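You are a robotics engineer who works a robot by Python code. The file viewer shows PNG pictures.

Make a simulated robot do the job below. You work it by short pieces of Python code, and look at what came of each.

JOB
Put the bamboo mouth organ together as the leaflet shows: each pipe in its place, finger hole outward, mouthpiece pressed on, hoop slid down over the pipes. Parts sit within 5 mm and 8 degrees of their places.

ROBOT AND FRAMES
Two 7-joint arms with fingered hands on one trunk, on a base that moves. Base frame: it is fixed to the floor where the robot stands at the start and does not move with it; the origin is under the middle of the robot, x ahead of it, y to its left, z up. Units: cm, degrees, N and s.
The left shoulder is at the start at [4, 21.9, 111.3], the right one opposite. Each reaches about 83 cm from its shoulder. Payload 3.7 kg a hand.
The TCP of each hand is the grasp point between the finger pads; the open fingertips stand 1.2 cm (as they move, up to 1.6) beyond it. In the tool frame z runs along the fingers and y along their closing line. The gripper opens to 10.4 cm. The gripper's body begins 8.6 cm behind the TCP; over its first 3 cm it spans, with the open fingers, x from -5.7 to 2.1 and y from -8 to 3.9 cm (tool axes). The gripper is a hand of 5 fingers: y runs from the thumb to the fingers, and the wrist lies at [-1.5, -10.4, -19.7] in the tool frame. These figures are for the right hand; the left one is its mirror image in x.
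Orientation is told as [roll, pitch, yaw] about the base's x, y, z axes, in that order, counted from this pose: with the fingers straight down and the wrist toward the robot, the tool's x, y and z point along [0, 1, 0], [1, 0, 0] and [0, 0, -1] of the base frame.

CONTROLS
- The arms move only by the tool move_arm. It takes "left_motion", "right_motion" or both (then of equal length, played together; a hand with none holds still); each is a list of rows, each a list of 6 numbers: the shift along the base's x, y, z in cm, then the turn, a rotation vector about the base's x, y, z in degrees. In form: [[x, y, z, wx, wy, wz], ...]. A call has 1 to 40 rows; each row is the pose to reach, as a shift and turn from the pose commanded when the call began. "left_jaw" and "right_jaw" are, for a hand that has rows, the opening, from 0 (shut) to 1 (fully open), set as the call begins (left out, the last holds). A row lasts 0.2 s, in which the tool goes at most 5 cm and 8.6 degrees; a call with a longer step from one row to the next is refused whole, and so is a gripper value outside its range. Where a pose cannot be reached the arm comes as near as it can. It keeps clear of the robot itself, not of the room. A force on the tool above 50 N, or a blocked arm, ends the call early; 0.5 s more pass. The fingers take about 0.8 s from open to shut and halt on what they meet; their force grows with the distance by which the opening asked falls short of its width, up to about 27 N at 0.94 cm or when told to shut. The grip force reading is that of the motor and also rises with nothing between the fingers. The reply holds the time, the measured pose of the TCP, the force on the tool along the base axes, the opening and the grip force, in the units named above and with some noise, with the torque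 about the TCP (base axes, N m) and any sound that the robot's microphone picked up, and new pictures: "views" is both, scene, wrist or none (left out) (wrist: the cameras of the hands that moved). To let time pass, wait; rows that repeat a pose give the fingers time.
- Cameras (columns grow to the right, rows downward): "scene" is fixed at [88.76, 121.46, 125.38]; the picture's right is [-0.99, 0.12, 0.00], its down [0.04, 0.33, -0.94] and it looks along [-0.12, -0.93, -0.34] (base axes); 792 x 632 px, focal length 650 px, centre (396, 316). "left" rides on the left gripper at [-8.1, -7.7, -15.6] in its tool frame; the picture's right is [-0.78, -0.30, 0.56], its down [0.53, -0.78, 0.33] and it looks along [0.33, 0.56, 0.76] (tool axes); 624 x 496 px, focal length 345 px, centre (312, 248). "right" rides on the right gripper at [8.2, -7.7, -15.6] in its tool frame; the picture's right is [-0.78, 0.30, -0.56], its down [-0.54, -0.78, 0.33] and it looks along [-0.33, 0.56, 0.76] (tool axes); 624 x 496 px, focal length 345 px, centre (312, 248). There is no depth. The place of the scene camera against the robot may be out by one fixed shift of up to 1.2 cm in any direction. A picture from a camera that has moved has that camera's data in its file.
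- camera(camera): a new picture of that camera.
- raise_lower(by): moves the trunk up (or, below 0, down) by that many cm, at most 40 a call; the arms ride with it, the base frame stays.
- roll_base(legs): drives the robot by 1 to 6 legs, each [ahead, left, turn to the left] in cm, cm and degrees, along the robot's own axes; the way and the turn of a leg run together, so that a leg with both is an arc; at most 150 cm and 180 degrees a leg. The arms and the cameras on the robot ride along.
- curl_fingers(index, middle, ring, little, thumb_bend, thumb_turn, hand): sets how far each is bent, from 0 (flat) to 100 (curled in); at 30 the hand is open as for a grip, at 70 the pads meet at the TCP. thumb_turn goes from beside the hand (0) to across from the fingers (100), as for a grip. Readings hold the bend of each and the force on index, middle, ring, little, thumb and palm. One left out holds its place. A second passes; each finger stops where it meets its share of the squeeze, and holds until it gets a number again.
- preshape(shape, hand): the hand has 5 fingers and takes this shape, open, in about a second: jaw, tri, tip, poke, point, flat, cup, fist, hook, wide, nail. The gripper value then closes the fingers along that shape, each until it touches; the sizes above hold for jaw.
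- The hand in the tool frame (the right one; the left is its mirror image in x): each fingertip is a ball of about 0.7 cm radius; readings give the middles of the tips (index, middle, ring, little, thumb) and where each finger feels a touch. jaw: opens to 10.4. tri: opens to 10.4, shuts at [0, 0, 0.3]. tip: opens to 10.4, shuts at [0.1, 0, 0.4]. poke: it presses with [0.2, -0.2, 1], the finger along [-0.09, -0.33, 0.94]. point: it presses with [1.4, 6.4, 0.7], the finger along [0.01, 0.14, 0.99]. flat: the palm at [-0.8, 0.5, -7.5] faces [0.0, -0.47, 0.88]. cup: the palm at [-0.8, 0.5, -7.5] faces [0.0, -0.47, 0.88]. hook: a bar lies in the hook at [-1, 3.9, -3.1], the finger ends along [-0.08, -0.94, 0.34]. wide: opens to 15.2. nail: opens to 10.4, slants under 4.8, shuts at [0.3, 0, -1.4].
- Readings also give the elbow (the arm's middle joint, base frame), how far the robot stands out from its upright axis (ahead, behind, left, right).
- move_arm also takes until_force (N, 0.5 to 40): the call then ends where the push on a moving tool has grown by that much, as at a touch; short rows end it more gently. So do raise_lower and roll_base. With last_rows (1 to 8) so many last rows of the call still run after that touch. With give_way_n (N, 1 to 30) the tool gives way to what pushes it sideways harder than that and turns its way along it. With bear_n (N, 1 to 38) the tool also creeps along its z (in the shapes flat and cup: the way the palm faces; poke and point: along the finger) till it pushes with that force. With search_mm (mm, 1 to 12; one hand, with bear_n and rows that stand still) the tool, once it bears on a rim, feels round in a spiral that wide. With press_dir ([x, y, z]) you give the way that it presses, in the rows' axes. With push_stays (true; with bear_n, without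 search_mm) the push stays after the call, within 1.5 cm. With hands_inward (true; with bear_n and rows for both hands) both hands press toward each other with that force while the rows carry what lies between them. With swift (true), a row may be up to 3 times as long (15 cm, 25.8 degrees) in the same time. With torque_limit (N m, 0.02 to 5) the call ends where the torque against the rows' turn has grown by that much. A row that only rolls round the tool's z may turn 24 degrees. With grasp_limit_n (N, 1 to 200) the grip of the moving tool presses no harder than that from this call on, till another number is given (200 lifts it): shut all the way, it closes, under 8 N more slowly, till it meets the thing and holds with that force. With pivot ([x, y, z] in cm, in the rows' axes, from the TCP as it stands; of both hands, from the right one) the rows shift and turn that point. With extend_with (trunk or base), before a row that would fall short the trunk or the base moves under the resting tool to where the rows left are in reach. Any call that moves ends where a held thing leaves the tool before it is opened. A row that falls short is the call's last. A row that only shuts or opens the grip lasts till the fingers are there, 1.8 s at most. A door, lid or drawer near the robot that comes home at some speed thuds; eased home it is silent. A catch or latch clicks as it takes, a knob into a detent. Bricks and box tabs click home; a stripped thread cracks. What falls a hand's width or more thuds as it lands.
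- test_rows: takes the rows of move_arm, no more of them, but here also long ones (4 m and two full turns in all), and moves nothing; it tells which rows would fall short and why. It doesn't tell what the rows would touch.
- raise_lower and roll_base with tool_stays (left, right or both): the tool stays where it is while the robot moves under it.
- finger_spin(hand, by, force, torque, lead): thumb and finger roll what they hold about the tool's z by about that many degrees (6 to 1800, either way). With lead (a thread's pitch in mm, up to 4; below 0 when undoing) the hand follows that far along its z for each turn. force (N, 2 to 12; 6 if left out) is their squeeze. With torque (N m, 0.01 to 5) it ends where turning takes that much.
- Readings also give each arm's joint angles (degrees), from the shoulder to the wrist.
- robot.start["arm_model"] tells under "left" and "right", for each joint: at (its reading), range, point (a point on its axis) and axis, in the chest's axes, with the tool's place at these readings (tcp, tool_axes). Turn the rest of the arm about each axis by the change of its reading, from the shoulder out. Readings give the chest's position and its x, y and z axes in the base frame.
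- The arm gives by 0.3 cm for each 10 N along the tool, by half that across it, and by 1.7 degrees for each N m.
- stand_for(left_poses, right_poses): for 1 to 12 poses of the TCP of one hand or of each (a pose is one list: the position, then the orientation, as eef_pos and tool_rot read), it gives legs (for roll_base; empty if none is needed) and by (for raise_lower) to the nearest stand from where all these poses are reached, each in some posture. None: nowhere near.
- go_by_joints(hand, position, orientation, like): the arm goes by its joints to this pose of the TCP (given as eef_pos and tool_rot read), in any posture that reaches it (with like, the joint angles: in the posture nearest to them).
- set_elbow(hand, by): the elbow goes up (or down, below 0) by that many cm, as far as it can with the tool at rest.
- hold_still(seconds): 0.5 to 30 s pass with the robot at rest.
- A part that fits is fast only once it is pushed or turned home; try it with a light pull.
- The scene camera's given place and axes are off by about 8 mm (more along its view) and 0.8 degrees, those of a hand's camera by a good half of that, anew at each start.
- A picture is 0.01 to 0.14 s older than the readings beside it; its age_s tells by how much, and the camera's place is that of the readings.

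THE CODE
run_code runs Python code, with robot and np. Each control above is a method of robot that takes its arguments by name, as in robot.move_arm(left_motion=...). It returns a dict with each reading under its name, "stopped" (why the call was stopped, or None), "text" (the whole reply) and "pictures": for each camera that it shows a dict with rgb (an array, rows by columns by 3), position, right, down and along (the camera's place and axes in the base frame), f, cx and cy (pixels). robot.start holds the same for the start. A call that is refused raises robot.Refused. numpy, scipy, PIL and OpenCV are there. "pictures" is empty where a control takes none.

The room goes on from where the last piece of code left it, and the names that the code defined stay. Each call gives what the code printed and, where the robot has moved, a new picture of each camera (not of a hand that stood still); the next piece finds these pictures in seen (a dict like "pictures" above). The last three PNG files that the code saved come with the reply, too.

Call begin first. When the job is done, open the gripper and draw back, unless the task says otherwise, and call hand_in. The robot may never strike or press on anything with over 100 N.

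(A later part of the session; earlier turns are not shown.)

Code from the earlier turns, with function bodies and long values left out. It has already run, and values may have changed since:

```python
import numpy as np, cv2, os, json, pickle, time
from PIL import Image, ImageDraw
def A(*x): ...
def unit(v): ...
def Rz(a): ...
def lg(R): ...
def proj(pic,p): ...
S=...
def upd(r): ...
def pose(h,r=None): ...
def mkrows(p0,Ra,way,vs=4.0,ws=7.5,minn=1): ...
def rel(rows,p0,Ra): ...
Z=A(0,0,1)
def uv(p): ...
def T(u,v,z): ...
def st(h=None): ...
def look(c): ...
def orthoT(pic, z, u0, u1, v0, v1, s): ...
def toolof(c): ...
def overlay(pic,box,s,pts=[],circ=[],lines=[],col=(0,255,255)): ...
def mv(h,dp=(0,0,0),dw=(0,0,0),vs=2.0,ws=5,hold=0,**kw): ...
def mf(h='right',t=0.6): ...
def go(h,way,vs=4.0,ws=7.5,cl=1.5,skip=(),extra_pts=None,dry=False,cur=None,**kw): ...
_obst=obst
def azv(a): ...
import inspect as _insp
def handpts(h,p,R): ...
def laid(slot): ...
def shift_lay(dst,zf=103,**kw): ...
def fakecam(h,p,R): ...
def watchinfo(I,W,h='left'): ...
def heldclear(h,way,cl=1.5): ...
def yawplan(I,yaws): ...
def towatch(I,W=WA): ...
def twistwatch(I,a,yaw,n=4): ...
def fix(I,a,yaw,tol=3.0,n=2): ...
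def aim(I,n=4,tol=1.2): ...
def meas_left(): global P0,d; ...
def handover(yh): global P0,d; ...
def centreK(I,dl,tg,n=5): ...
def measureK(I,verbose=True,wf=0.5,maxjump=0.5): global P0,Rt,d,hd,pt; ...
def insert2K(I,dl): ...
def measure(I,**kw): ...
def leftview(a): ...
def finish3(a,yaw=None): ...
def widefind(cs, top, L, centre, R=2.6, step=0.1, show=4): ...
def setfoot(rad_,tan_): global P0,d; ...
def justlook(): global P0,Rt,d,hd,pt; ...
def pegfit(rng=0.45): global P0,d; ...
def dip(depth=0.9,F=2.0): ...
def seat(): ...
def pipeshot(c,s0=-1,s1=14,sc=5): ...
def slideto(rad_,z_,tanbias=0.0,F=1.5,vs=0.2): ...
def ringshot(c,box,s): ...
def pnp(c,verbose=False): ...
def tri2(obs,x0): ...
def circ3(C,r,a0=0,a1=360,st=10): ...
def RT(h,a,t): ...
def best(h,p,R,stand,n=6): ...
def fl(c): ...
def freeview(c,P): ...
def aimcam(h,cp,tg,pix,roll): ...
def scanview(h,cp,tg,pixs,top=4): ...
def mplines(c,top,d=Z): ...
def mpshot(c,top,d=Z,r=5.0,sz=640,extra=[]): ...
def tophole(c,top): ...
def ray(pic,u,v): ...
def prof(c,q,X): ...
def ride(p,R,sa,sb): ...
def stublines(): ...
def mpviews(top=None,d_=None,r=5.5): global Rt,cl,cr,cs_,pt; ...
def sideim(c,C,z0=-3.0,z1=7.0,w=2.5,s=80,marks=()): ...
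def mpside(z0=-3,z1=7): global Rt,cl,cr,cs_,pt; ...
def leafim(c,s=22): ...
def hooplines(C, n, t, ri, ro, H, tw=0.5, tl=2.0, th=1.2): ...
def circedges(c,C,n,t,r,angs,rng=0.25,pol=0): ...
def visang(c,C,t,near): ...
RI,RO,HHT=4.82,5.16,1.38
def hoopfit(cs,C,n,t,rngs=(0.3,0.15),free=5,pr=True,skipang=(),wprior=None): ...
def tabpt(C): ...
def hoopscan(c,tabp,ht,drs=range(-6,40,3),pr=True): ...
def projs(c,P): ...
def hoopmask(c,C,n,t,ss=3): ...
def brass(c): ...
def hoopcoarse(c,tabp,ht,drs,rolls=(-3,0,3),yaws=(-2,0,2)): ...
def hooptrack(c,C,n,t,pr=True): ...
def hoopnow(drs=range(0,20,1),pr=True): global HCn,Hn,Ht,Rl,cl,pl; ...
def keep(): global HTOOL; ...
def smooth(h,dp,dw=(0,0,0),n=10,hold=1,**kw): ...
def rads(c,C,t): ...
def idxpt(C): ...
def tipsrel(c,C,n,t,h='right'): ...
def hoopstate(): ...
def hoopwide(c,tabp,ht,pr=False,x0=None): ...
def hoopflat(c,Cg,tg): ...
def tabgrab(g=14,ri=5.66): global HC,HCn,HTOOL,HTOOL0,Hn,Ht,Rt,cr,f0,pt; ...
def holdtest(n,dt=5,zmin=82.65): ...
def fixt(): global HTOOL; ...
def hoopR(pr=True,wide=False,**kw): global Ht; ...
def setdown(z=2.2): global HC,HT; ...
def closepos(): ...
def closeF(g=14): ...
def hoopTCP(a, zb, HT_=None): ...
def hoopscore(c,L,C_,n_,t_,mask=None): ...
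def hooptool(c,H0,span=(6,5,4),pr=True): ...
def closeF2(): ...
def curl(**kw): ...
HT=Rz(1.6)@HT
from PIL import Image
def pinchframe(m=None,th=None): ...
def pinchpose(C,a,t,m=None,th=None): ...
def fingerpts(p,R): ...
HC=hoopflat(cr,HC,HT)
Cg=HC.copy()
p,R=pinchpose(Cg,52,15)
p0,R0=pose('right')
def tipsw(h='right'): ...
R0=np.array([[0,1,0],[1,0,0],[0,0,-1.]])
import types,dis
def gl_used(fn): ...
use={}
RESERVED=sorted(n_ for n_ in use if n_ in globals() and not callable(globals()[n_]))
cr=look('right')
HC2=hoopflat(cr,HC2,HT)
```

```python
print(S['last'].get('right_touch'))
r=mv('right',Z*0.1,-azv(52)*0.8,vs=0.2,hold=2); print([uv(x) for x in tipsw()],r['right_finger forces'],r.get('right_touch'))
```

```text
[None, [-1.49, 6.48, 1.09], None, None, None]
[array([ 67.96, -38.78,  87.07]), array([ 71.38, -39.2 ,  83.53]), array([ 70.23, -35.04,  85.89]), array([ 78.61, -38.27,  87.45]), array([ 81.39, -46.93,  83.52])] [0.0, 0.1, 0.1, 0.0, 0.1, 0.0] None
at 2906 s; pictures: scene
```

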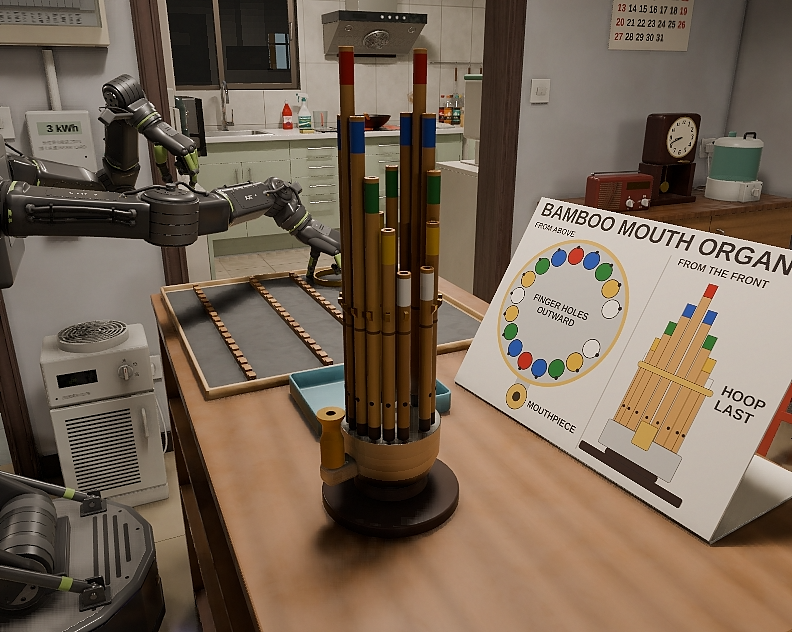

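```python
def fs():
    r=S['last']; print('   t',r['time'] if 'time' in r else '', 'tips',r['right_fingertips'][1],r['right_fingertips'][4],'bend',r['right_bend'][1],r['right_bend'][4],'ff',r['right_finger forces'],'touch',[x for x in (r.get('right_touch') or []) if x])
for m_,t_ in ((30,29),(31,31),(32,32.5)):
    r=upd(robot.curl_fingers(hand='right',middle=m_,thumb_bend=t_)); print(m_,t_,mf('right',0.6)); fs()
    if min(r['right_finger forces'][1],r['right_finger forces'][4])>3: break
cr=look('right'); HC2=hoopflat(cr,HC2,HT); print(tipsrel(cr,HC2,Z,azv(52)))
overlay(cr,(180,180,440,490),3,circ=[(tipsw()[1],0.7),(tipsw()[4],0.7)]).save('/tmp/a.png')
```

```text
30 29 [ 0.25 -0.11 -0.07]
   t  tips [-1.08, 5.78, 0.41] [-0.05, -6.24, 0.04] bend 30.0 23.0 ff [0.0, 0.0, 0.0, 0.0, 0.1, 0.0] touch [[-1.49, 6.48, 1.09]]
31 31 [-0.03  0.06  0.13]
   t  tips [-1.08, 5.87, 0.32] [-0.01, -5.83, 0.21] bend 30.0 31.0 ff [0.1, 0.2, 0.0, 0.1, 1.0, 0.0] touch [[0.03, -5.25, 0.01]]
32 32.5 [0.17 0.3  0.51]
   t  tips [-0.99, 5.73, 0.44] [0.32, -5.94, 0.18] bend 32.0 33.0 ff [0.0, 1.3, 0.0, 0.0, 0.8, 0.0] touch [[-0.95, 5.12, 0.43], [0.14, -5.04, -0.41]]
hoop [ 76.22 -43.25  83.87] tilt uv [0. 0.] inl 91/94
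[[1.61, -9.24, 3.25], [-0.12, -5.71, -0.32], [0.1, 6.03, -0.42]]
at 2911 s; pictures: scene, right, a.png
```

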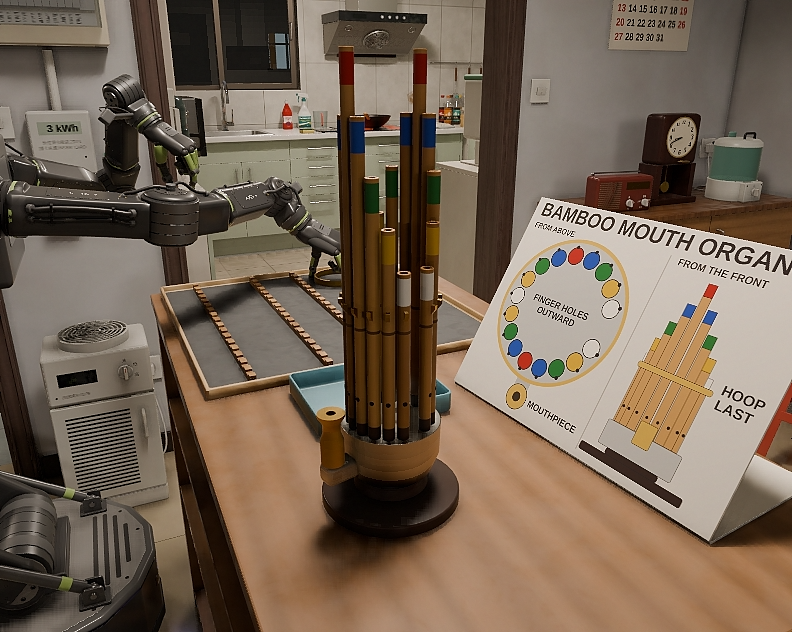

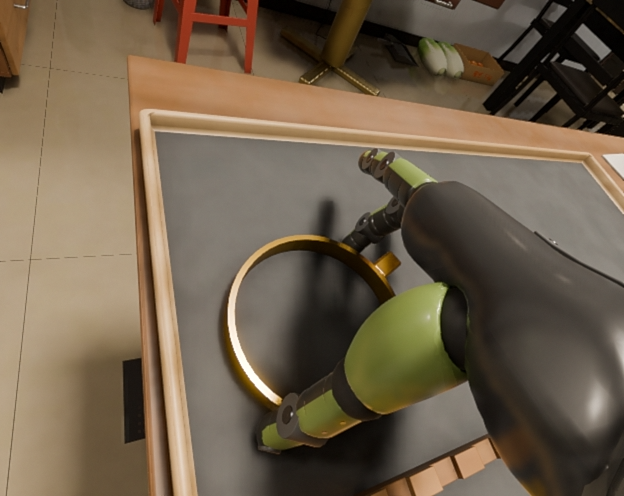

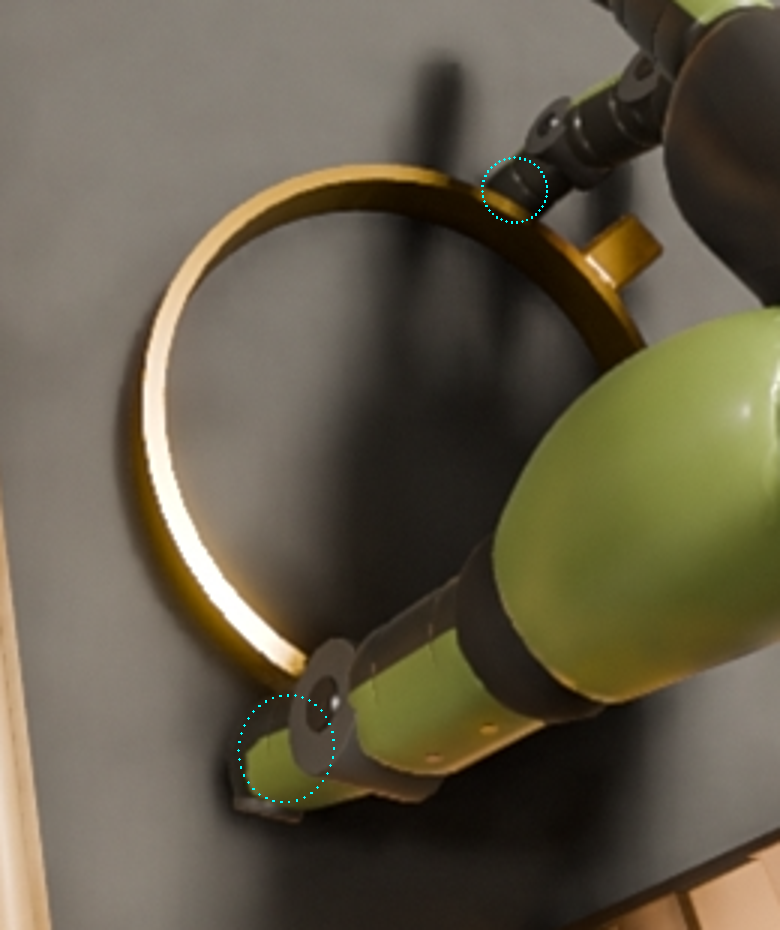

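```python
def fs():
    r=S['last']; print('   tips',r['right_fingertips'][1],r['right_fingertips'][4],'bend',r['right_bend'][1],r['right_bend'][4],r['right_bend'][5],'ff',r['right_finger forces'][1],r['right_finger forces'][4],'touch',[x for x in (r.get('right_touch') or []) if x],'F',r.get('right_mean force'))
for m_,t_ in ((34,35),(36,38)):
    r=upd(robot.curl_fingers(hand='right',middle=m_,thumb_bend=t_)); print(m_,t_); fs()
    for k in range(3): mf('right',1.0); fs()
    if min(S['last']['right_finger forces'][1],S['last']['right_finger forces'][4])>3.5: break
cr=look('right'); HC2=hoopflat(cr,HC2,HT); print(tipsrel(cr,HC2,Z,azv(52)))
overlay(cr,(180,180,440,490),3,circ=[(tipsw()[1],0.7),(tipsw()[4],0.7)]).save('/tmp/a.png')
```

```text
34 35
   tips [-0.88, 5.36, 0.52] [-0.33, -6.41, -0.13] bend 34.0 13.0 100.0 ff 0.6 0.1 touch [[-1.2, 5.51, 1.28]] F [-0.17, 0.03, 0.24]
   tips [-1.03, 5.34, 0.43] [-0.33, -6.41, -0.13] bend 34.0 10.0 100.0 ff 0.0 0.2 touch [[-1.2, 5.51, 1.28]] F [0.31, -0.27, 0.08]
   tips [-1.03, 5.34, 0.43] [-0.5, -6.39, -0.03] bend 34.0 9.0 100.0 ff 0.2 0.1 touch [[-1.2, 5.51, 1.28]] F [0.19, -0.2, 0.0]
   tips [-1.03, 5.34, 0.43] [-0.5, -6.39, -0.03] bend 34.0 9.0 100.0 ff 0.0 0.1 touch [[-1.2, 5.51, 1.28]] F [-0.12, 0.0, 0.08]
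36 38
   tips [-1.22, 5.13, 0.43] [-0.06, -6.4, 0.04] bend 36.0 16.0 100.0 ff 2.6 1.9 touch [[-1.27, 4.84, 0.5], [-0.22, -5.44, -0.5]] F [0.14, -0.14, 0.11]
   tips [-1.18, 5.14, 0.37] [-0.02, -6.42, -0.02] bend 36.0 16.0 99.0 ff 2.6 1.8 touch [[-1.35, 4.69, 0.5], [0.1, -5.62, -0.49]] F [-0.11, 0.17, 0.28]
   tips [-1.18, 5.14, 0.37] [-0.02, -6.42, -0.02] bend 36.0 16.0 99.0 ff 2.6 1.8 touch [[-1.32, 4.69, 0.59], [0.0, -5.51, -0.52]] F [-0.16, 0.28, 0.42]
   tips [-1.18, 5.14, 0.37] [-0.02, -6.42, -0.02] bend 36.0 16.0 99.0 ff 2.6 1.9 touch [[-1.35, 4.67, 0.57], [-0.04, -5.61, -0.5]] F [-0.16, 0.39, 0.82]
hoop [ 76.82 -43.47  83.87] tilt uv [0. 0.] inl 91/96
[[1.8, -9.81, 3.28], [-0.18, -5.72, -0.32], [-0.13, 5.91, -0.36]]
at 2919 s; pictures: scene, right, a.png
```

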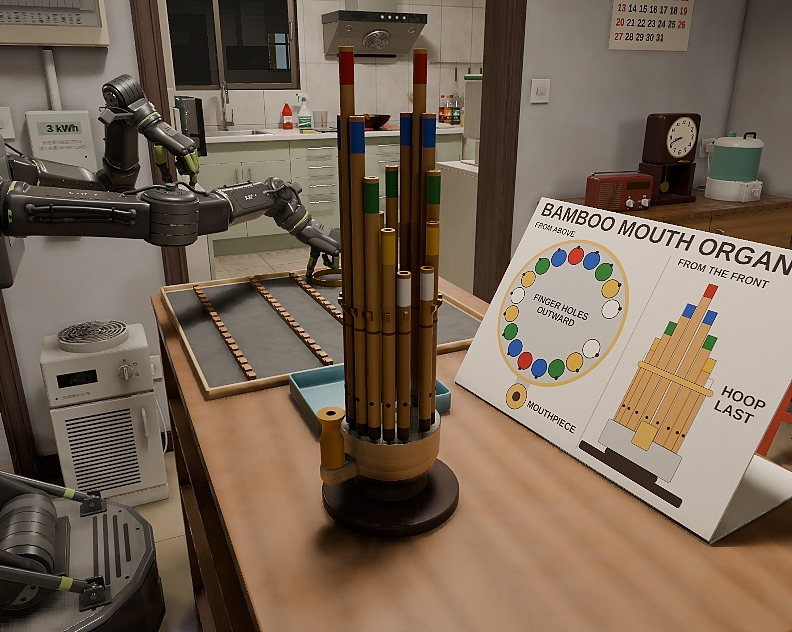

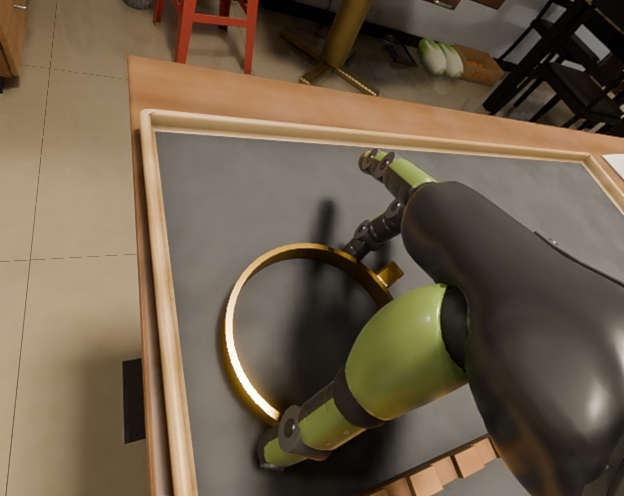

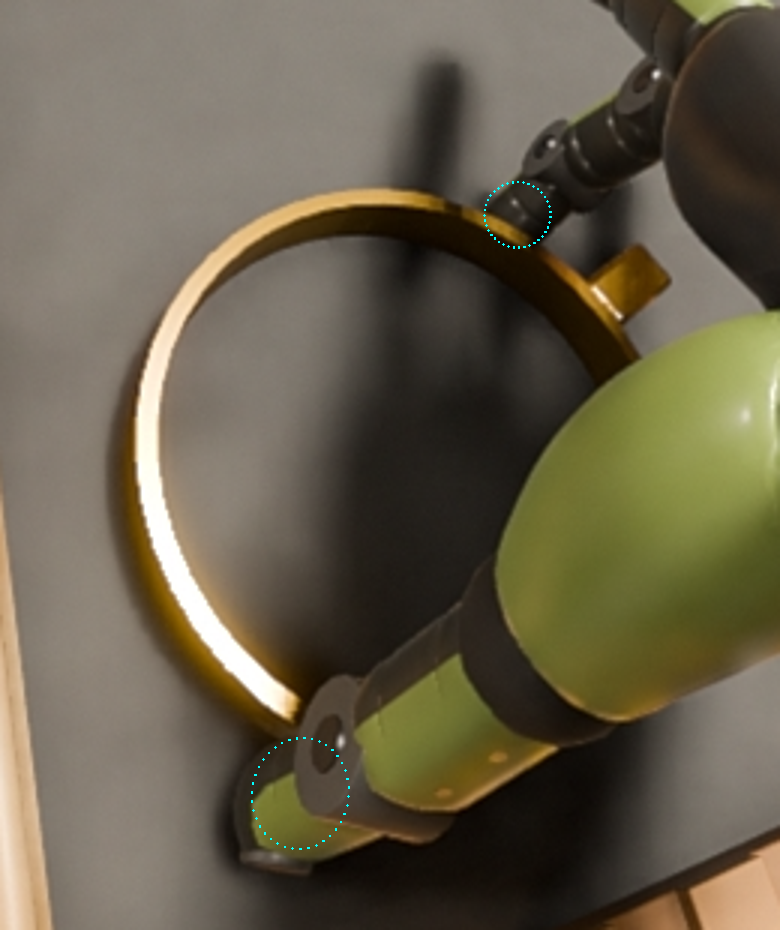

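```python
r=upd(robot.curl_fingers(hand='right',middle=45,thumb_bend=50)); fs(); print(r['text'][:1500])
for k in range(6): mf('right',1.0); fs()
cr=look('right'); HC2=hoopflat(cr,HC2,HT); print(tipsrel(cr,HC2,Z,azv(52)))
overlay(cr,(180,180,440,490),3,circ=[(tipsw()[1],0.7),(tipsw()[4],0.7)]).save('/tmp/a.png')
```

```text
tips [-1.09, 5.12, 0.35] [-0.68, -6.5, -0.13] bend 37.0 18.0 100.0 ff 3.5 4.6 touch [[-1.11, 4.51, 0.4], [-0.54, -5.61, -0.65]] F [-0.02, -0.41, 1.03]
t: 2921.0
left_eef_pos: [119.95, -31.34, 101.95]
left_tool_rot: [10.0, 0.2, 160.6]
left_contact_force: [-0.3, 0.3, -0.3]
left_mean force: [0.15, 0.08, 0.06]
left_torque: [-0.01, 0.0, -0.04]
left_opening: 3.29
left_grasp_force: 0.0
left_shape: tip
left_bend: [58.0, 93.0, 95.0, 96.0, 58.0, 100.0]
left_finger forces: [0.0, 0.0, 0.0, 0.0, 0.0, 0.0]
left_fingertips: [[0.0, 2.31, 0.41], [0.84, -0.36, -4.71], [2.5, -0.75, -5.49], [3.72, -0.81, -6.23], [-0.04, -2.4, 0.31]]
left_joint angles: [66.5, 36.9, -25.7, 124.1, 67.6, -114.2, 19.5]
left_elbow: [139.76, -48.27, 98.55]
right_eef_pos: [85.83, -17.91, 83.92]
right_tool_rot: [14.9, -3.2, 164.8]
right_contact_force: [-0.3, -1.1, 1.0]
right_mean force: [-0.02, -0.41, 1.03]
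right_torque: [-0.02, -0.18, -0.05]
right_opening: 14.9
right_grasp_force: 3.8
right_shape: fingers
right_bend: [0.0, 37.0, 1.0, 100.0, 18.0, 100.0]
right_finger forces: [0.0, 3.5, 0.0, 0.0, 4.6, 0.0]
right_fingertips: [[1.25, 9.6, -2.43], [-1.09, 5.12, 0.35], [-3.28, 9.68, -2.42], [-3.43, -0.88, -6.73], [-0.68, -6.5, -0.13]]
right_touch: [-, [-1.11, 4.51, 0.4], -, -, [-0.54, -5.61, -0.65]]
right_joint angles: [82.1, 6.6, -85.0, 51.6, 42.5, -68.7, 90.3]
right_elbow: [114.24, 10.78, 103.23]
trunk travel left (down, up): [-31.1, 16.0]
robot x, y, heading: [155.0, -1.36, -162.7]
stands out: [80.5, 39.3, 47.9, 30.5]
chest position: [154.78, -1.58, 107.37]
chest axes: [[-0.954, -0.2997, -0.0023], [0.2997, -0.954, -0.0011], [-0.0018, -0.0017, 1.0]]
   tips [-1.09, 5.12, 0.35] [-0.68, -6.5, -0.13] bend 37.0 17.0 100.0 ff 3.3 4.6 touch [[-1.12, 4.5, 0.37], [-0.57, -5.58, -0.63]] F [0.5, -1.0, 2.33]
   tips [-1.09, 5.12, 0.35] [-0.68, -6.5, -0.13] bend 37.0 17.0 100.0 ff 3.4 4.6 touch [[-1.07, 4.44, 0.43], [-0.61, -5.56, -0.67]] F [0.2, -1.03, 2.79]
   tips [-1.09, 5.12, 0.35] [-0.68, -6.5, -0.13] bend 37.0 16.0 100.0 ff 3.5 4.6 touch [[-1.12, 4.52, 0.38], [-0.64, -5.67, -0.53]] F [0.55, -1.17, 2.65]
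   tips [-1.09, 5.12, 0.35] [-0.68, -6.5, -0.13] bend 37.0 16.0 100.0 ff 3.4 4.4 touch [[-1.15, 4.63, 0.41], [-0.55, -5.54, -0.58]] F [0.02, -0.82, 1.96]
   tips [-1.09, 5.12, 0.35] [-0.68, -6.5, -0.13] bend 37.0 16.0 100.0 ff 3.4 4.5 touch [[-0.99, 4.63, 0.43], [-0.63, -5.6, -0.58]] F [0.21, -0.97, 2.13]
   tips [-1.09, 5.12, 0.35] [-0.68, -6.5, -0.13] bend 37.0 16.0 100.0 ff 3.5 4.6 touch [[-1.12, 4.59, 0.39], [-0.6, -5.57, -0.66]] F [0.31, -0.74, 2.46]
hoop [ 77.02 -43.25  83.82] tilt uv [0. 0.] inl 90/99
[[2.03, -9.9, 3.19], [0.13, -5.75, -0.34], [-0.56, 5.87, -0.41]]
at 2927 s; pictures: scene, a.png
```

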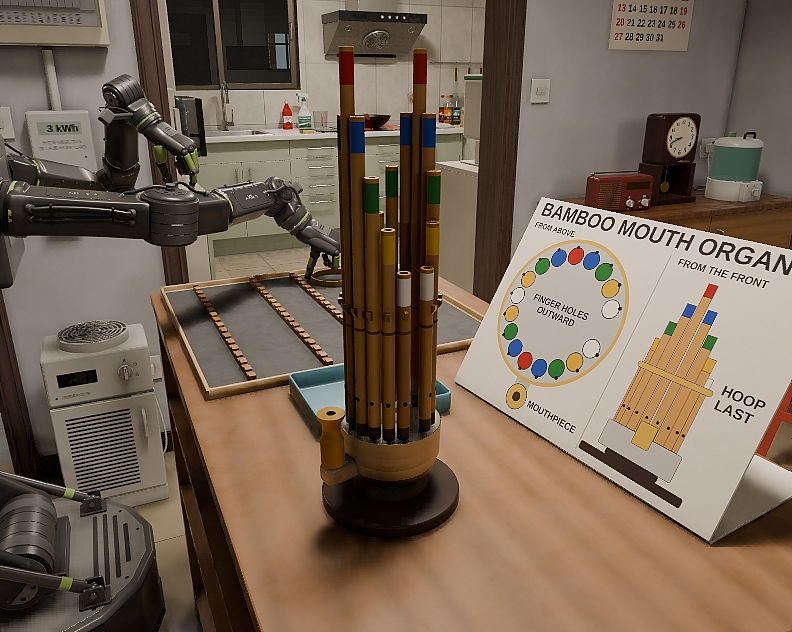

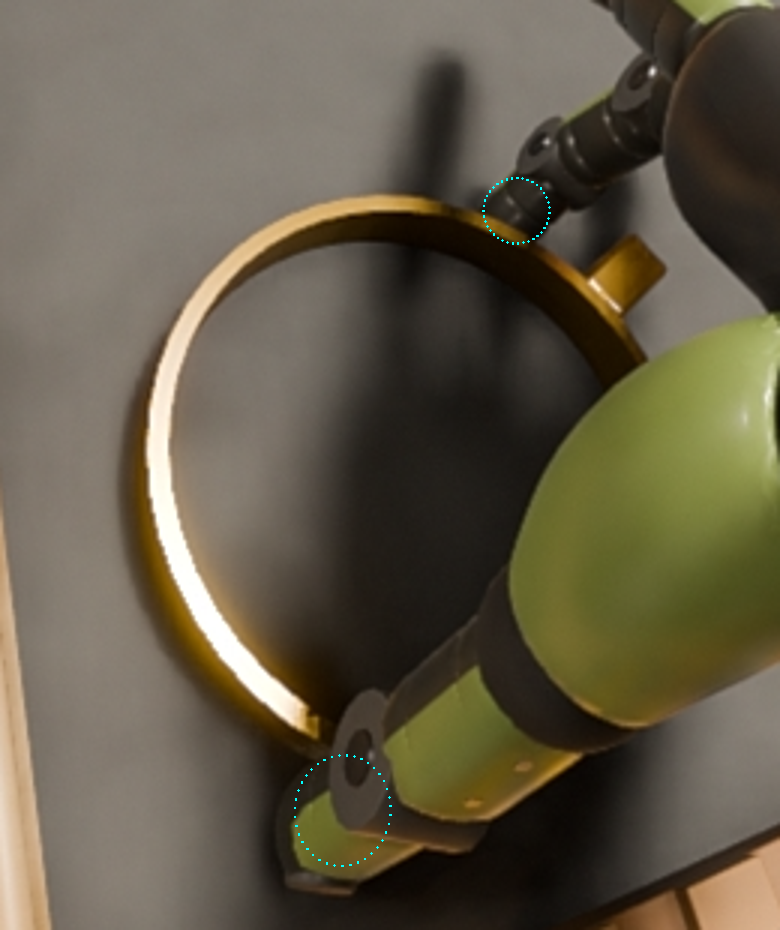

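```python
smooth('right',Z*0.7,n=5); print(mf('right',1.0)); fs()
cr=look('right'); Ch,nh,th=hoopfit([cr],HC2+Z*0.6,Z,HT,rngs=(0.3,0.15,0.1)); print(tipsrel(cr,Ch,nh,unit(azv(52)-nh*(nh@azv(52)))))
for k in range(4): mf('right',3.0); fs()
cr=look('right'); Ch,nh,th=hoopfit([cr],Ch,nh,th,rngs=(0.3,0.15,0.1)); print(tipsrel(cr,Ch,nh,unit(azv(52)-nh*(nh@azv(52)))))
overlay(cr,(180,180,440,490),3,circ=[(tipsw()[1],0.7),(tipsw()[4],0.7)],lines=hooplines(Ch,nh,th)).save('/tmp/a.png')
```

```text
[-0.07  0.3  -0.76]
   tips [-1.09, 5.12, 0.35] [-0.75, -6.36, -0.09] bend 36.0 16.0 100.0 ff 4.1 3.9 touch [[-1.04, 4.54, 0.34], [-0.72, -5.59, -0.49]] F [-0.07, 0.3, -0.76]
hoop [ 77.1  -43.28  84.72] tilt uv [-0.9  0.4] inl 85/98
[[2.07, -9.9, 3.16], [0.2, -5.82, -0.47], [-0.52, 5.64, -0.83]]
   tips [-1.09, 5.12, 0.35] [-0.75, -6.36, -0.09] bend 36.0 16.0 100.0 ff 4.1 3.9 touch [[-1.12, 4.68, 0.4], [-0.85, -5.55, -0.53]] F [0.02, -0.09, -0.59]
   tips [-1.09, 5.12, 0.35] [-0.75, -6.36, -0.09] bend 36.0 15.0 100.0 ff 4.1 3.9 touch [[-1.19, 4.67, 0.39], [-0.87, -5.55, -0.46]] F [-0.02, 0.03, -0.53]
   tips [-1.09, 5.12, 0.35] [-0.75, -6.36, -0.09] bend 36.0 15.0 100.0 ff 4.1 3.9 touch [[-1.05, 4.55, 0.35], [-0.82, -5.58, -0.54]] F [-0.04, 0.08, -0.85]
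   tips [-1.09, 5.12, 0.35] [-0.75, -6.36, -0.09] bend 36.0 15.0 100.0 ff 4.1 3.9 touch [[-1.09, 4.61, 0.39], [-0.82, -5.65, -0.48]] F [0.01, 0.12, -0.93]
hoop [ 77.1  -43.26  84.71] tilt uv [-1.   0.3] inl 88/98
[[2.07, -9.89, 3.16], [0.21, -5.82, -0.47], [-0.51, 5.65, -0.83]]
Traceback (most recent call last):
  File "code333", line 5, in <module>
    overlay(cr,(180,180,440,490),3,circ=[(tipsw()[1],0.7),(tipsw()[4],0.7)],lines=hooplines(Ch,nh,th)).save('/tmp/a.png')
                                                                                  ~~~~~~~~~^^^^^^^^^^
TypeError: hooplines() missing 3 required positional arguments: 'ri', 'ro', and 'H'
at 2942 s; pictures: scene, right
```

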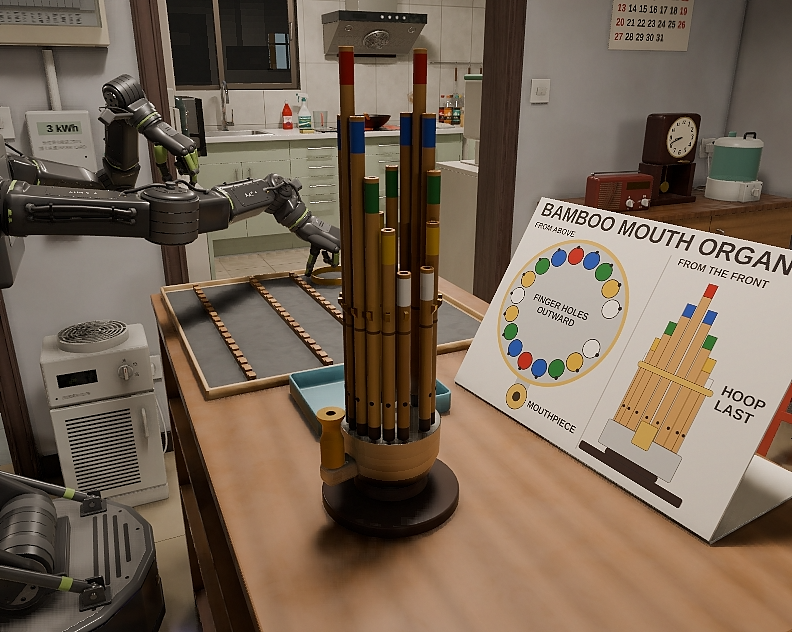

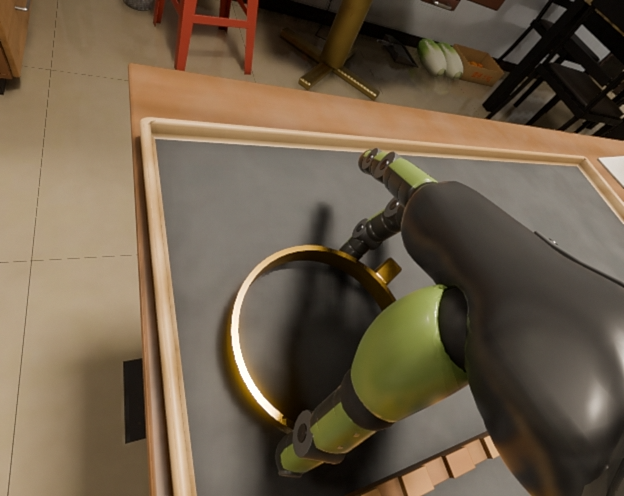

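```python
def hoopin(c,Ch,nh,th):
    p_,R_=toolof(c); return R_.T@(Ch-p_),R_.T@nh,R_.T@th
def hoopout(H,p_,R_): return p_+R_@H[0],R_@H[1],R_@H[2]
def hooptrack(H,c=None,pr=True,rngs=(0.25,0.15,0.1)):
    c=c or look('right'); C_,n_,t_=hoopfit([c],*hoopout(H,*toolof(c)),rngs=rngs,pr=pr); H2=hoopin(c,C_,n_,t_)
    if pr: print('   in tool',H2[0].round(2),'n change %.1f'%np.degrees(np.linalg.norm(np.cross(H2[1],H[1]))))
    return H2
HG=hoopin(cr,Ch,nh,th); print(HG)
p,Ra=pose('right'); Rn=Rz(45)@Ra; Cn=T(73,-31,84.75); pn=Cn-Rn@HG[0]
print(robot.test_rows(right_motion=rel(mkrows(p,Ra,[(pn,Rn)],2,5),p,Ra))['text'][:200])
smooth('right',pn-p,lg(Rn@Ra.T),n=20); mf('right',0.5); fs(); st('right')
HG2=hooptrack(HG)
for k in range(3): mf('right',10.0); fs()
cr=look('right'); HG2=hooptrack(HG2,cr)
overlay(cr,(180,180,440,490),3,lines=hooplines(*hoopout(HG2,*toolof(cr)),RI,RO,HHT)).save('/tmp/a.png')
```

```text
(array([-0.6 , -0.64, -0.46]), array([ 0.26,  0.08, -0.96]), array([-0.48,  0.87, -0.06]))
every row is in reach
right fingertips at the last pose, as now bent (base frame): [[70.9, -13.0, 87.9], [73.9, -9.6, 84.2], [68.6, -9.4, 86.7], [77.3, -2.8, 90.1], [84.0, -4.0, 84.1]]
   tips [-1.09, 5.12, 0.35] [-0.75, -6.36, -0.09] bend 36.0 15.0 100.0 ff 4.0 3.8 touch [[-1.11, 4.61, 0.4], [-0.77, -5.61, -0.55]] F [-0.02, 0.28, -0.68]
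right uv [ 72.43 -31.73  84.47] rpy [15.  -3.2 12. ] F [ 0.1  0.5 -0.6] op 14.81 q [ 83   9 -64  13  88 -52 -14] elb [112. -24. 104.]
hoop [ 72.94 -30.92  84.74] tilt uv [-1.3  0.1] inl 84/99
   in tool [-0.59 -0.65 -0.49] n change 0.7
   tips [-1.09, 5.12, 0.35] [-0.75, -6.36, -0.09] bend 36.0 15.0 100.0 ff 4.0 3.8 touch [[-1.1, 4.54, 0.35], [-0.82, -5.59, -0.51]] F [-0.03, -0.04, -0.66]
   tips [-1.09, 5.12, 0.35] [-0.75, -6.36, -0.09] bend 36.0 15.0 100.0 ff 4.0 3.8 touch [[-1.06, 4.59, 0.41], [-0.8, -5.62, -0.5]] F [0.03, 0.04, -0.68]
   tips [-1.09, 5.12, 0.35] [-0.75, -6.36, -0.09] bend 36.0 14.0 100.0 ff 4.0 3.8 touch [[-1.08, 4.63, 0.44], [-0.76, -5.62, -0.47]] F [0.06, -0.08, -0.67]
hoop [ 72.99 -30.89  84.91] tilt uv [-1.8 -0.3] inl 80/100
   in tool [-0.55 -0.7  -0.64] n change 0.7
at 2977 s; pictures: scene, right, a.png
```

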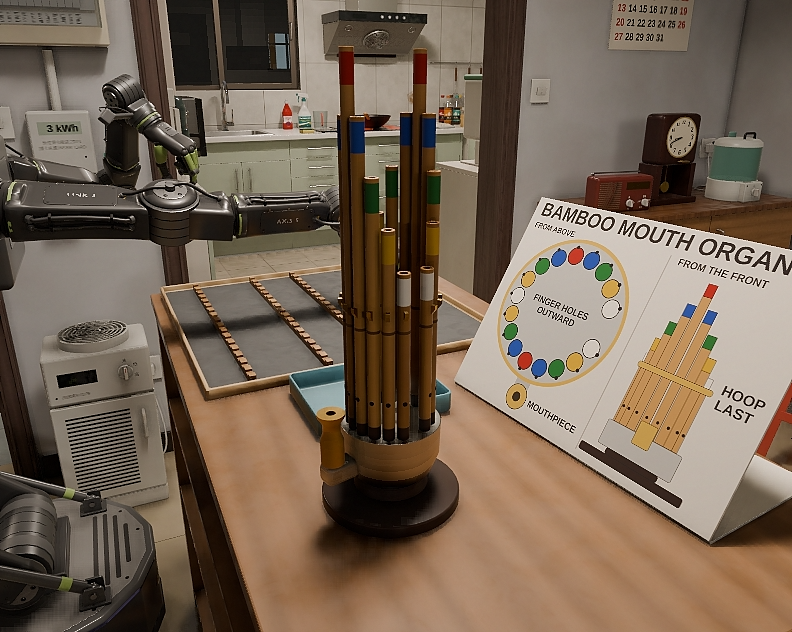

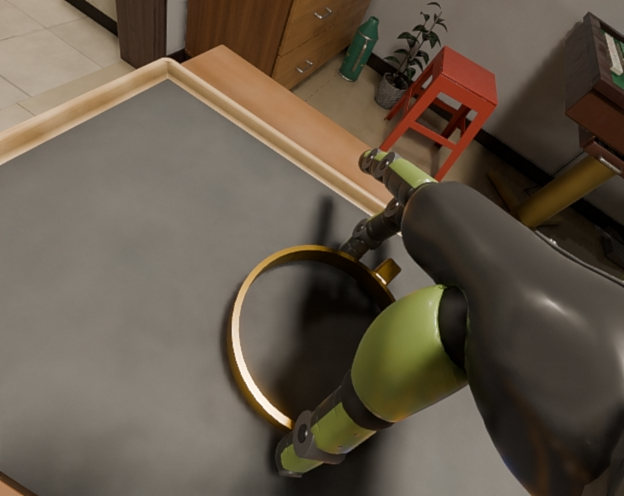

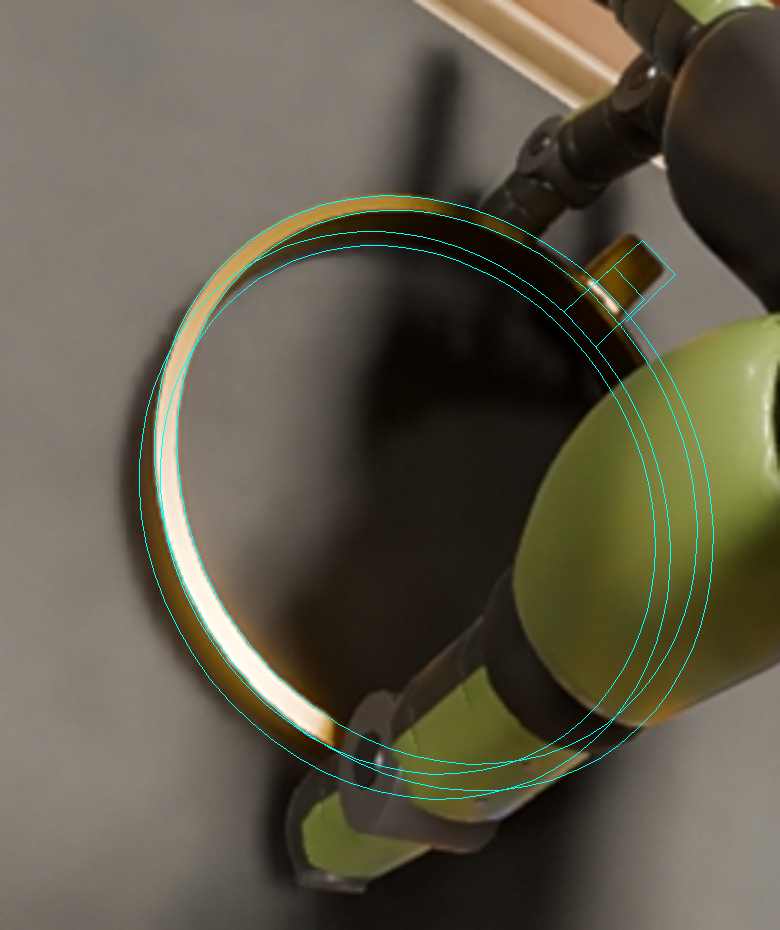

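```python
r=mv('right',-Z*0.55,vs=0.3,hold=1); print(mf('right',0.6)); fs()
r=mv('right',-Z*0.15,vs=0.1,hold=1); print(mf('right',0.6)); fs()
HG2=hooptrack(HG2)
```

```text
[-0.19 -0.15 -0.7 ]
   tips [-1.09, 5.12, 0.35] [-0.75, -6.36, -0.09] bend 36.0 14.0 100.0 ff 4.1 3.8 touch [[-1.14, 4.59, 0.35], [-0.74, -5.6, -0.45]] F [-0.19, -0.15, -0.7]
[-0.44 -0.08  0.68]
   tips [-1.09, 5.12, 0.35] [-0.75, -6.36, -0.09] bend 36.0 14.0 100.0 ff 4.1 4.0 touch [[-1.12, 4.57, 0.38], [-0.81, -5.56, -0.54]] F [-0.44, -0.08, 0.68]
hoop [ 72.93 -31.05  84.3 ] tilt uv [-1.2 -2.4] inl 83/98
   in tool [-0.57 -0.64 -0.54] n change 2.2
at 2980 s; pictures: scene, right
```

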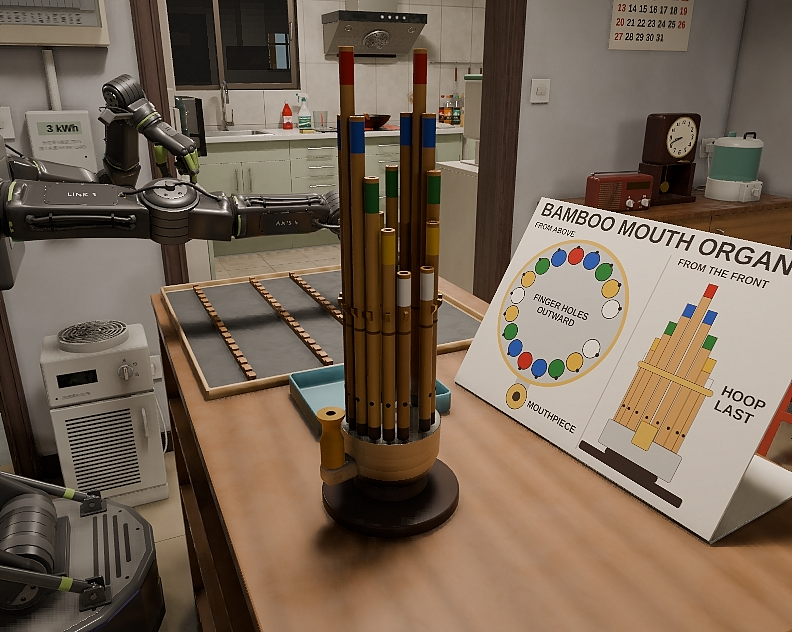

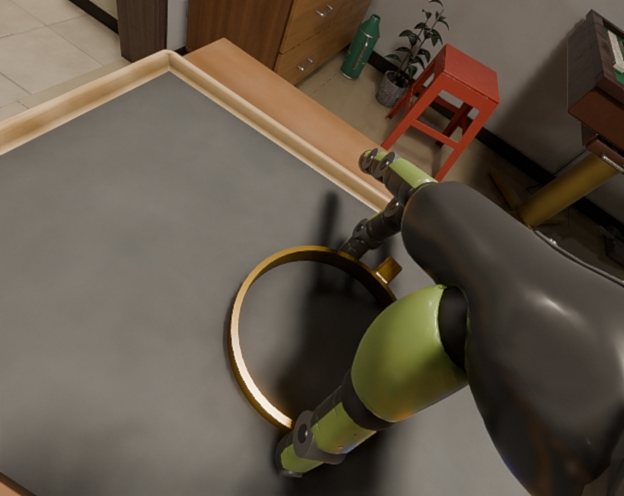

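```python
r=upd(robot.curl_fingers(hand='right',middle=25,thumb_bend=20)); fs(); mf('right',1.0); fs(); print(S['last']['right_fingertips'])
mv('right',Z*4.5,vs=1.5,hold=1)
cr=look('right'); Cx=T(72.9,-31.05,83.85); HT=azv(-14); HC=hoopflat(cr,Cx,HT)
im=Image.fromarray(orthoT(cr,uv(HC)[2],62,84,-42,-20,28)); dr=ImageDraw.Draw(im)
fxy=lambda P:((uv(P)[1]+42)*28,(uv(P)[0]-62)*28)
for a_ in (-24,-19,-14,-9,-4): dr.line([fxy(HC+4*azv(a_)),fxy(HC+8.5*azv(a_))],fill=(0,255,255) if a_!=-14 else (255,0,0))
im.save('/tmp/a.png')
```

```text
tips [-1.04, 6.53, 0.28] [-0.18, -6.73, -0.21] bend 26.0 17.0 100.0 ff 0.0 0.0 touch [[-1.12, 4.57, 0.38], [-0.81, -5.56, -0.54]] F [0.06, -0.1, 0.17]
   tips [-1.13, 6.77, 0.29] [-0.3, -6.74, -0.16] bend 25.0 17.0 100.0 ff 0.1 0.1 touch [[-1.12, 4.57, 0.38], [-0.81, -5.56, -0.54]] F [0.14, 0.19, 0.21]
[[1.25, 9.6, -2.43], [-1.13, 6.77, 0.29], [-3.28, 9.68, -2.42], [-3.43, -0.88, -6.73], [-0.3, -6.74, -0.16]]
hoop [ 72.79 -31.08  83.68] tilt uv [0. 0.] inl 92/96
at 2984 s; pictures: scene, right, a.png
```

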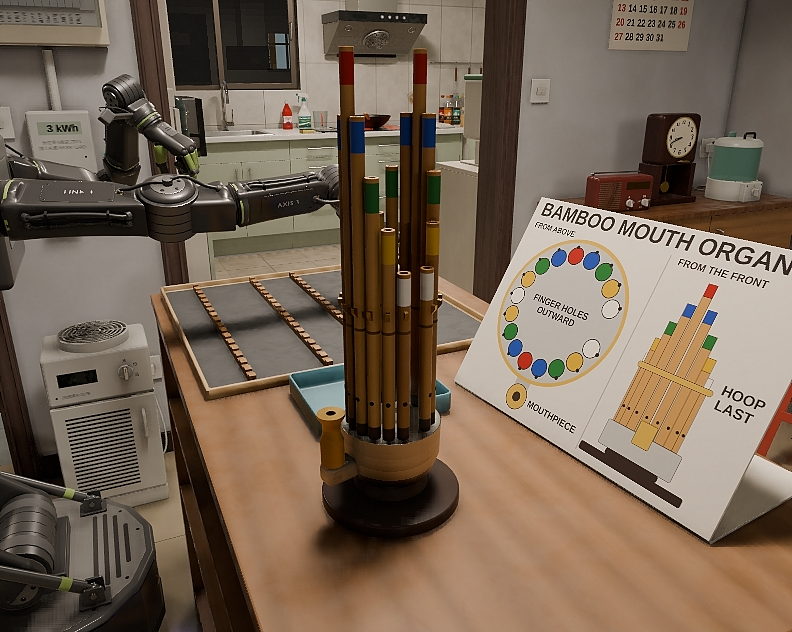

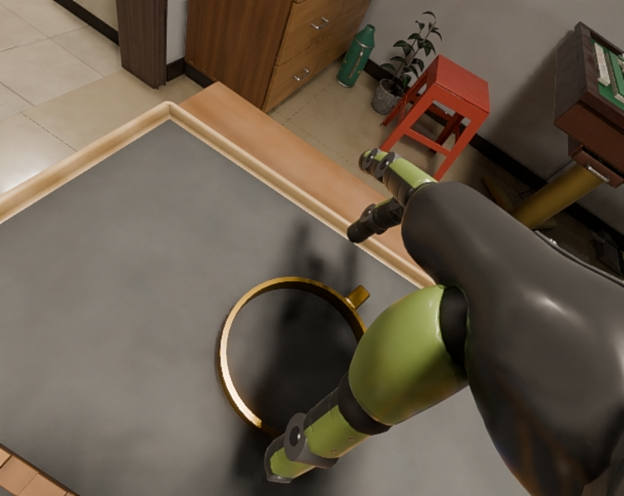

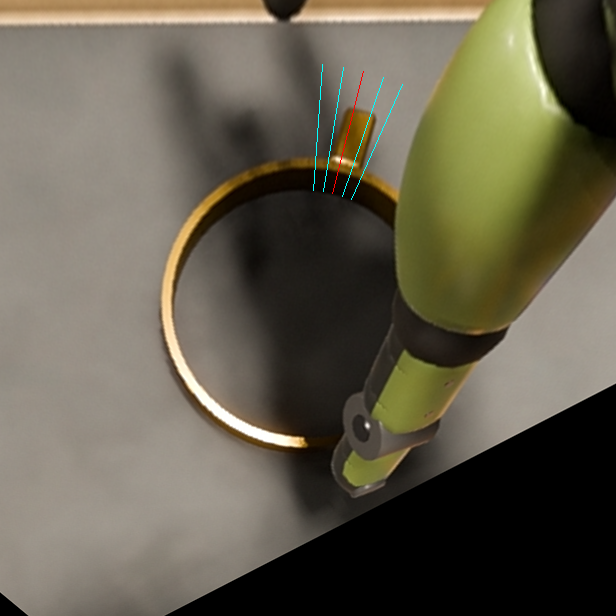

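```python
HT=azv(-15.5); AG=52.5; TG=56
Cg=HC.copy(); Cg[2]=82.6+0.9
pG,RG=pinchpose(Cg+0.15*azv(AG),AG,TG,m=(-1.1,5.4,0.38),th=(-0.35,-6.15,0.05))
X,rr=fingerpts(pG,RG); print(np.c_[np.array([uv(x) for x in X]),np.round(X[:,2]-rr-82.6,2),np.round(np.linalg.norm((X-Cg)[:,:2],axis=1)-rr,2)])
go('right',[(pG+Z*4.5,RG)],cl=-0.5); st('right')
cr=look('right'); HC=hoopflat(cr,HC,HT)
o=scanview('left',HC+36*azv(AG+90)+Z*9,HC+Z*4-azv(AG)*3,[(200,200),(200,300),(312,150),(150,248),(312,248),(420,130)],top=8)
```

```text
[[ 65.55 -24.49  87.3    3.98   9.06]
 [ 67.07 -26.78  83.62   0.3    6.44]
 [ 66.79 -22.27  83.56   0.24   9.94]
 [ 77.55 -25.74  85.1    1.78   6.43]
 [ 77.86 -34.96  83.62   0.3    5.67]
 [ 67.92 -25.28  84.83   1.38   6.72]
 [ 69.38 -24.29  85.91   2.36   6.64]
 [ 78.98 -34.11  84.87   1.27   5.9 ]
 [ 79.79 -32.19  86.39   2.64   5.94]
 [ 67.68 -24.42  88.03   4.58   7.54]
 [ 70.12 -24.59  88.78   5.28   6.12]
 [ 68.94 -22.3   84.39   0.94   8.73]
 [ 71.33 -22.56  85.3    1.8    7.74]
 [ 73.63 -24.9   82.93  -0.47   5.44]
 [ 73.81 -23.1   83.92   0.42   7.14]
 [ 73.91 -23.92  87.83   3.93   5.94]
 [ 74.99 -23.16  86.47   2.57   6.91]
 [ 78.85 -28.35  89.14   4.64   4.75]
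 [ 73.44 -24.79  89.82   6.02   5.12]
 [ 76.75 -22.39  85.72   1.82   8.24]
 [ 78.28 -23.73  88.86   2.86   5.77]
 [ 82.13 -24.54  89.73   3.33   7.6 ]
 [ 86.51 -24.71  91.16   4.76  11.33]
 [ 91.44 -24.05  93.26   6.16  15.43]
 [ 84.98 -29.78  99.88  14.48   9.46]]
Traceback (most recent call last):
  File "code337", line 5, in <module>
    go('right',[(pG+Z*4.5,RG)],cl=-0.5); st('right')
    ~~^^^^^^^^^^^^^^^^^^^^^^^^^^^^^^^^^
  File "code56", line 8, in go
    if c_<min(cl,c0-0.05): raise RuntimeError('hand near %s %.1f at %s'%(k,c_,uv(p)))
                           ^^^^^^^^^^^^^^^^^^^^^^^^^^^^^^^^^^^^^^^^^^^^^^^^^^^^^^^^^^
RuntimeError: hand near mp -0.8 at [ 72.3  -31.18  88.75]
at 2984 s; pictures: none, as the robot has not moved
```

```python
src=_insp.getsource(_obst).replace("def obst(","def _obst(").replace("    out['mp']=box((70,-32,80),(79,-24,88.5),Pq).min()\n","")
src=src.replace("out['tray']=box((59,-51,80),(112.5,2.5,85.4),Pq).min()","out['felt']=box((59,-51,80),(112.5,2.5,82.6),Pq).min(); out['rack']=box((84,-51,80),(112.5,2.5,84.5),Pq).min(); out['rim']=min(box((60,-52,80),(63,2.5,84.6),Pq).min(),box((60,-52,80),(112.5,-50,84.6),Pq).min(),box((60,-0.5,80),(112.5,2.5,84.6),Pq).min())")
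exec(src)
_handpts_old=handpts
def handpts(h,p,R):
    if h=='right' and S['last']['right_shape']=='fingers': return fingerpts(p,R)
    return _handpts_old(h,p,R)
go('right',[(pG+Z*4.5,RG)],cl=1); st('right')
cr=look('right'); HC=hoopflat(cr,HC,HT)
o=scanview('left',HC+36*azv(AG+90)+Z*9,HC+Z*4-azv(AG)*3,[(200,200),(200,300),(312,150),(150,248),(312,248),(420,130)],top=8)
```

```text
right uv [ 72.17 -30.97  88.75] rpy [ 55.9  -4.1 -36.9] F [ 0.4 -0.9 -0.1] op 15.04 q [ 65  33 -62  69  32 -34 102] elb [118. -11.  97.]
hoop [ 72.71 -31.09  83.79] tilt uv [0. 0.] inl 84/104
(45, 5.2, (420, 130), -90, array([ 83., -48.,  97.]), array([ 67., -19., -83.]))
(44, 5.3, (420, 130), -105, array([ 82., -49.,  94.]), array([ 54., -28., -76.]))
(44, 5.2, (420, 130), -75, array([ 84., -47.,  99.]), array([ 78.,  -9., -88.]))
(43, 4.1, (420, 130), -120, array([ 82., -50.,  91.]), array([ 38., -35., -65.]))
(42, 4.8, (312, 150), -105, array([ 82., -48.,  91.]), array([ 52.,  -9., -80.]))
(42, 5.3, (312, 150), -90, array([ 82., -47.,  93.]), array([ 64.,   1., -83.]))
(42, 5.3, (312, 150), -75, array([ 83., -46.,  95.]), array([ 75.,  10., -84.]))
(42, 5.3, (312, 150), -60, array([ 84., -45.,  97.]), array([ 87.,  20., -83.]))
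at 2987 s; pictures: scene, right
```

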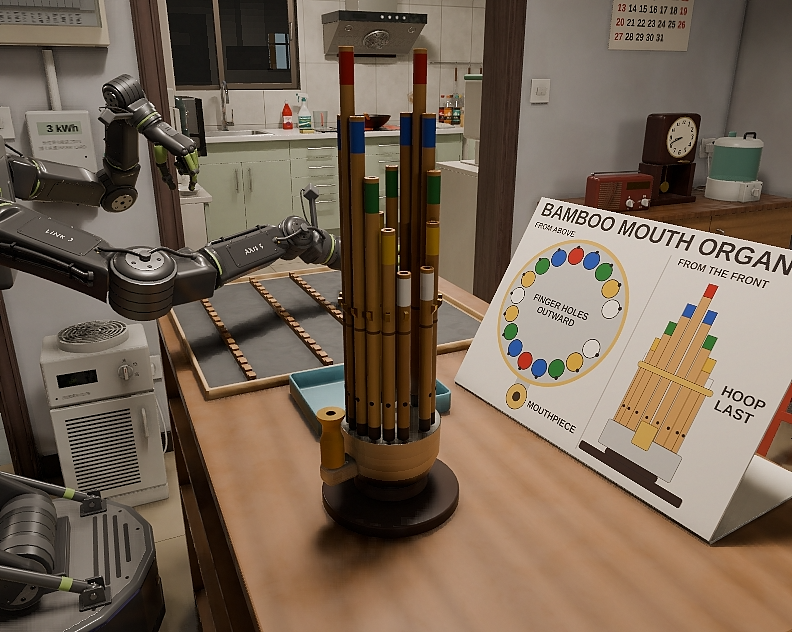

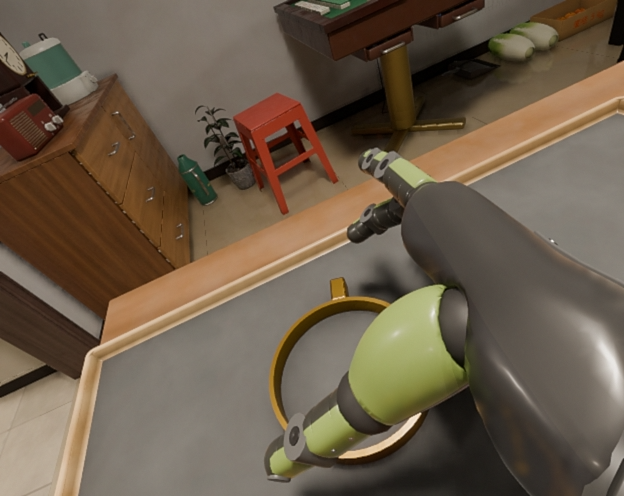

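```python
pL,RL=aimcam('left',HC+36*azv(AG+90)+Z*9,HC+Z*4-azv(AG)*3,(420,130),-75)
LPARK=pose('left')
go('left',[(pL,RL)]); st('left')
cl=look('left'); Image.fromarray(cl['rgb']).save('/tmp/b.png')
X,rr=fingerpts(*pose('right'))
q=proj(cl,HC+Z*6-azv(AG)*3)
overlay(cl,(q[0]-120,max(q[1]-110,0),q[0]+120,q[1]+110),4,circ=list(zip(X,rr))).save('/tmp/a.png')
```

```text
left uv [ 83.59 -46.54  98.62] rpy [ 77.9  -9.  -88.2] F [ 0.4 -0.1 -0.2] op 3.29 q [ 62  24 -62 100  10 -37 -23] elb [116. -82.  94.]
at 2990 s; pictures: scene, left, b.png, a.png
```

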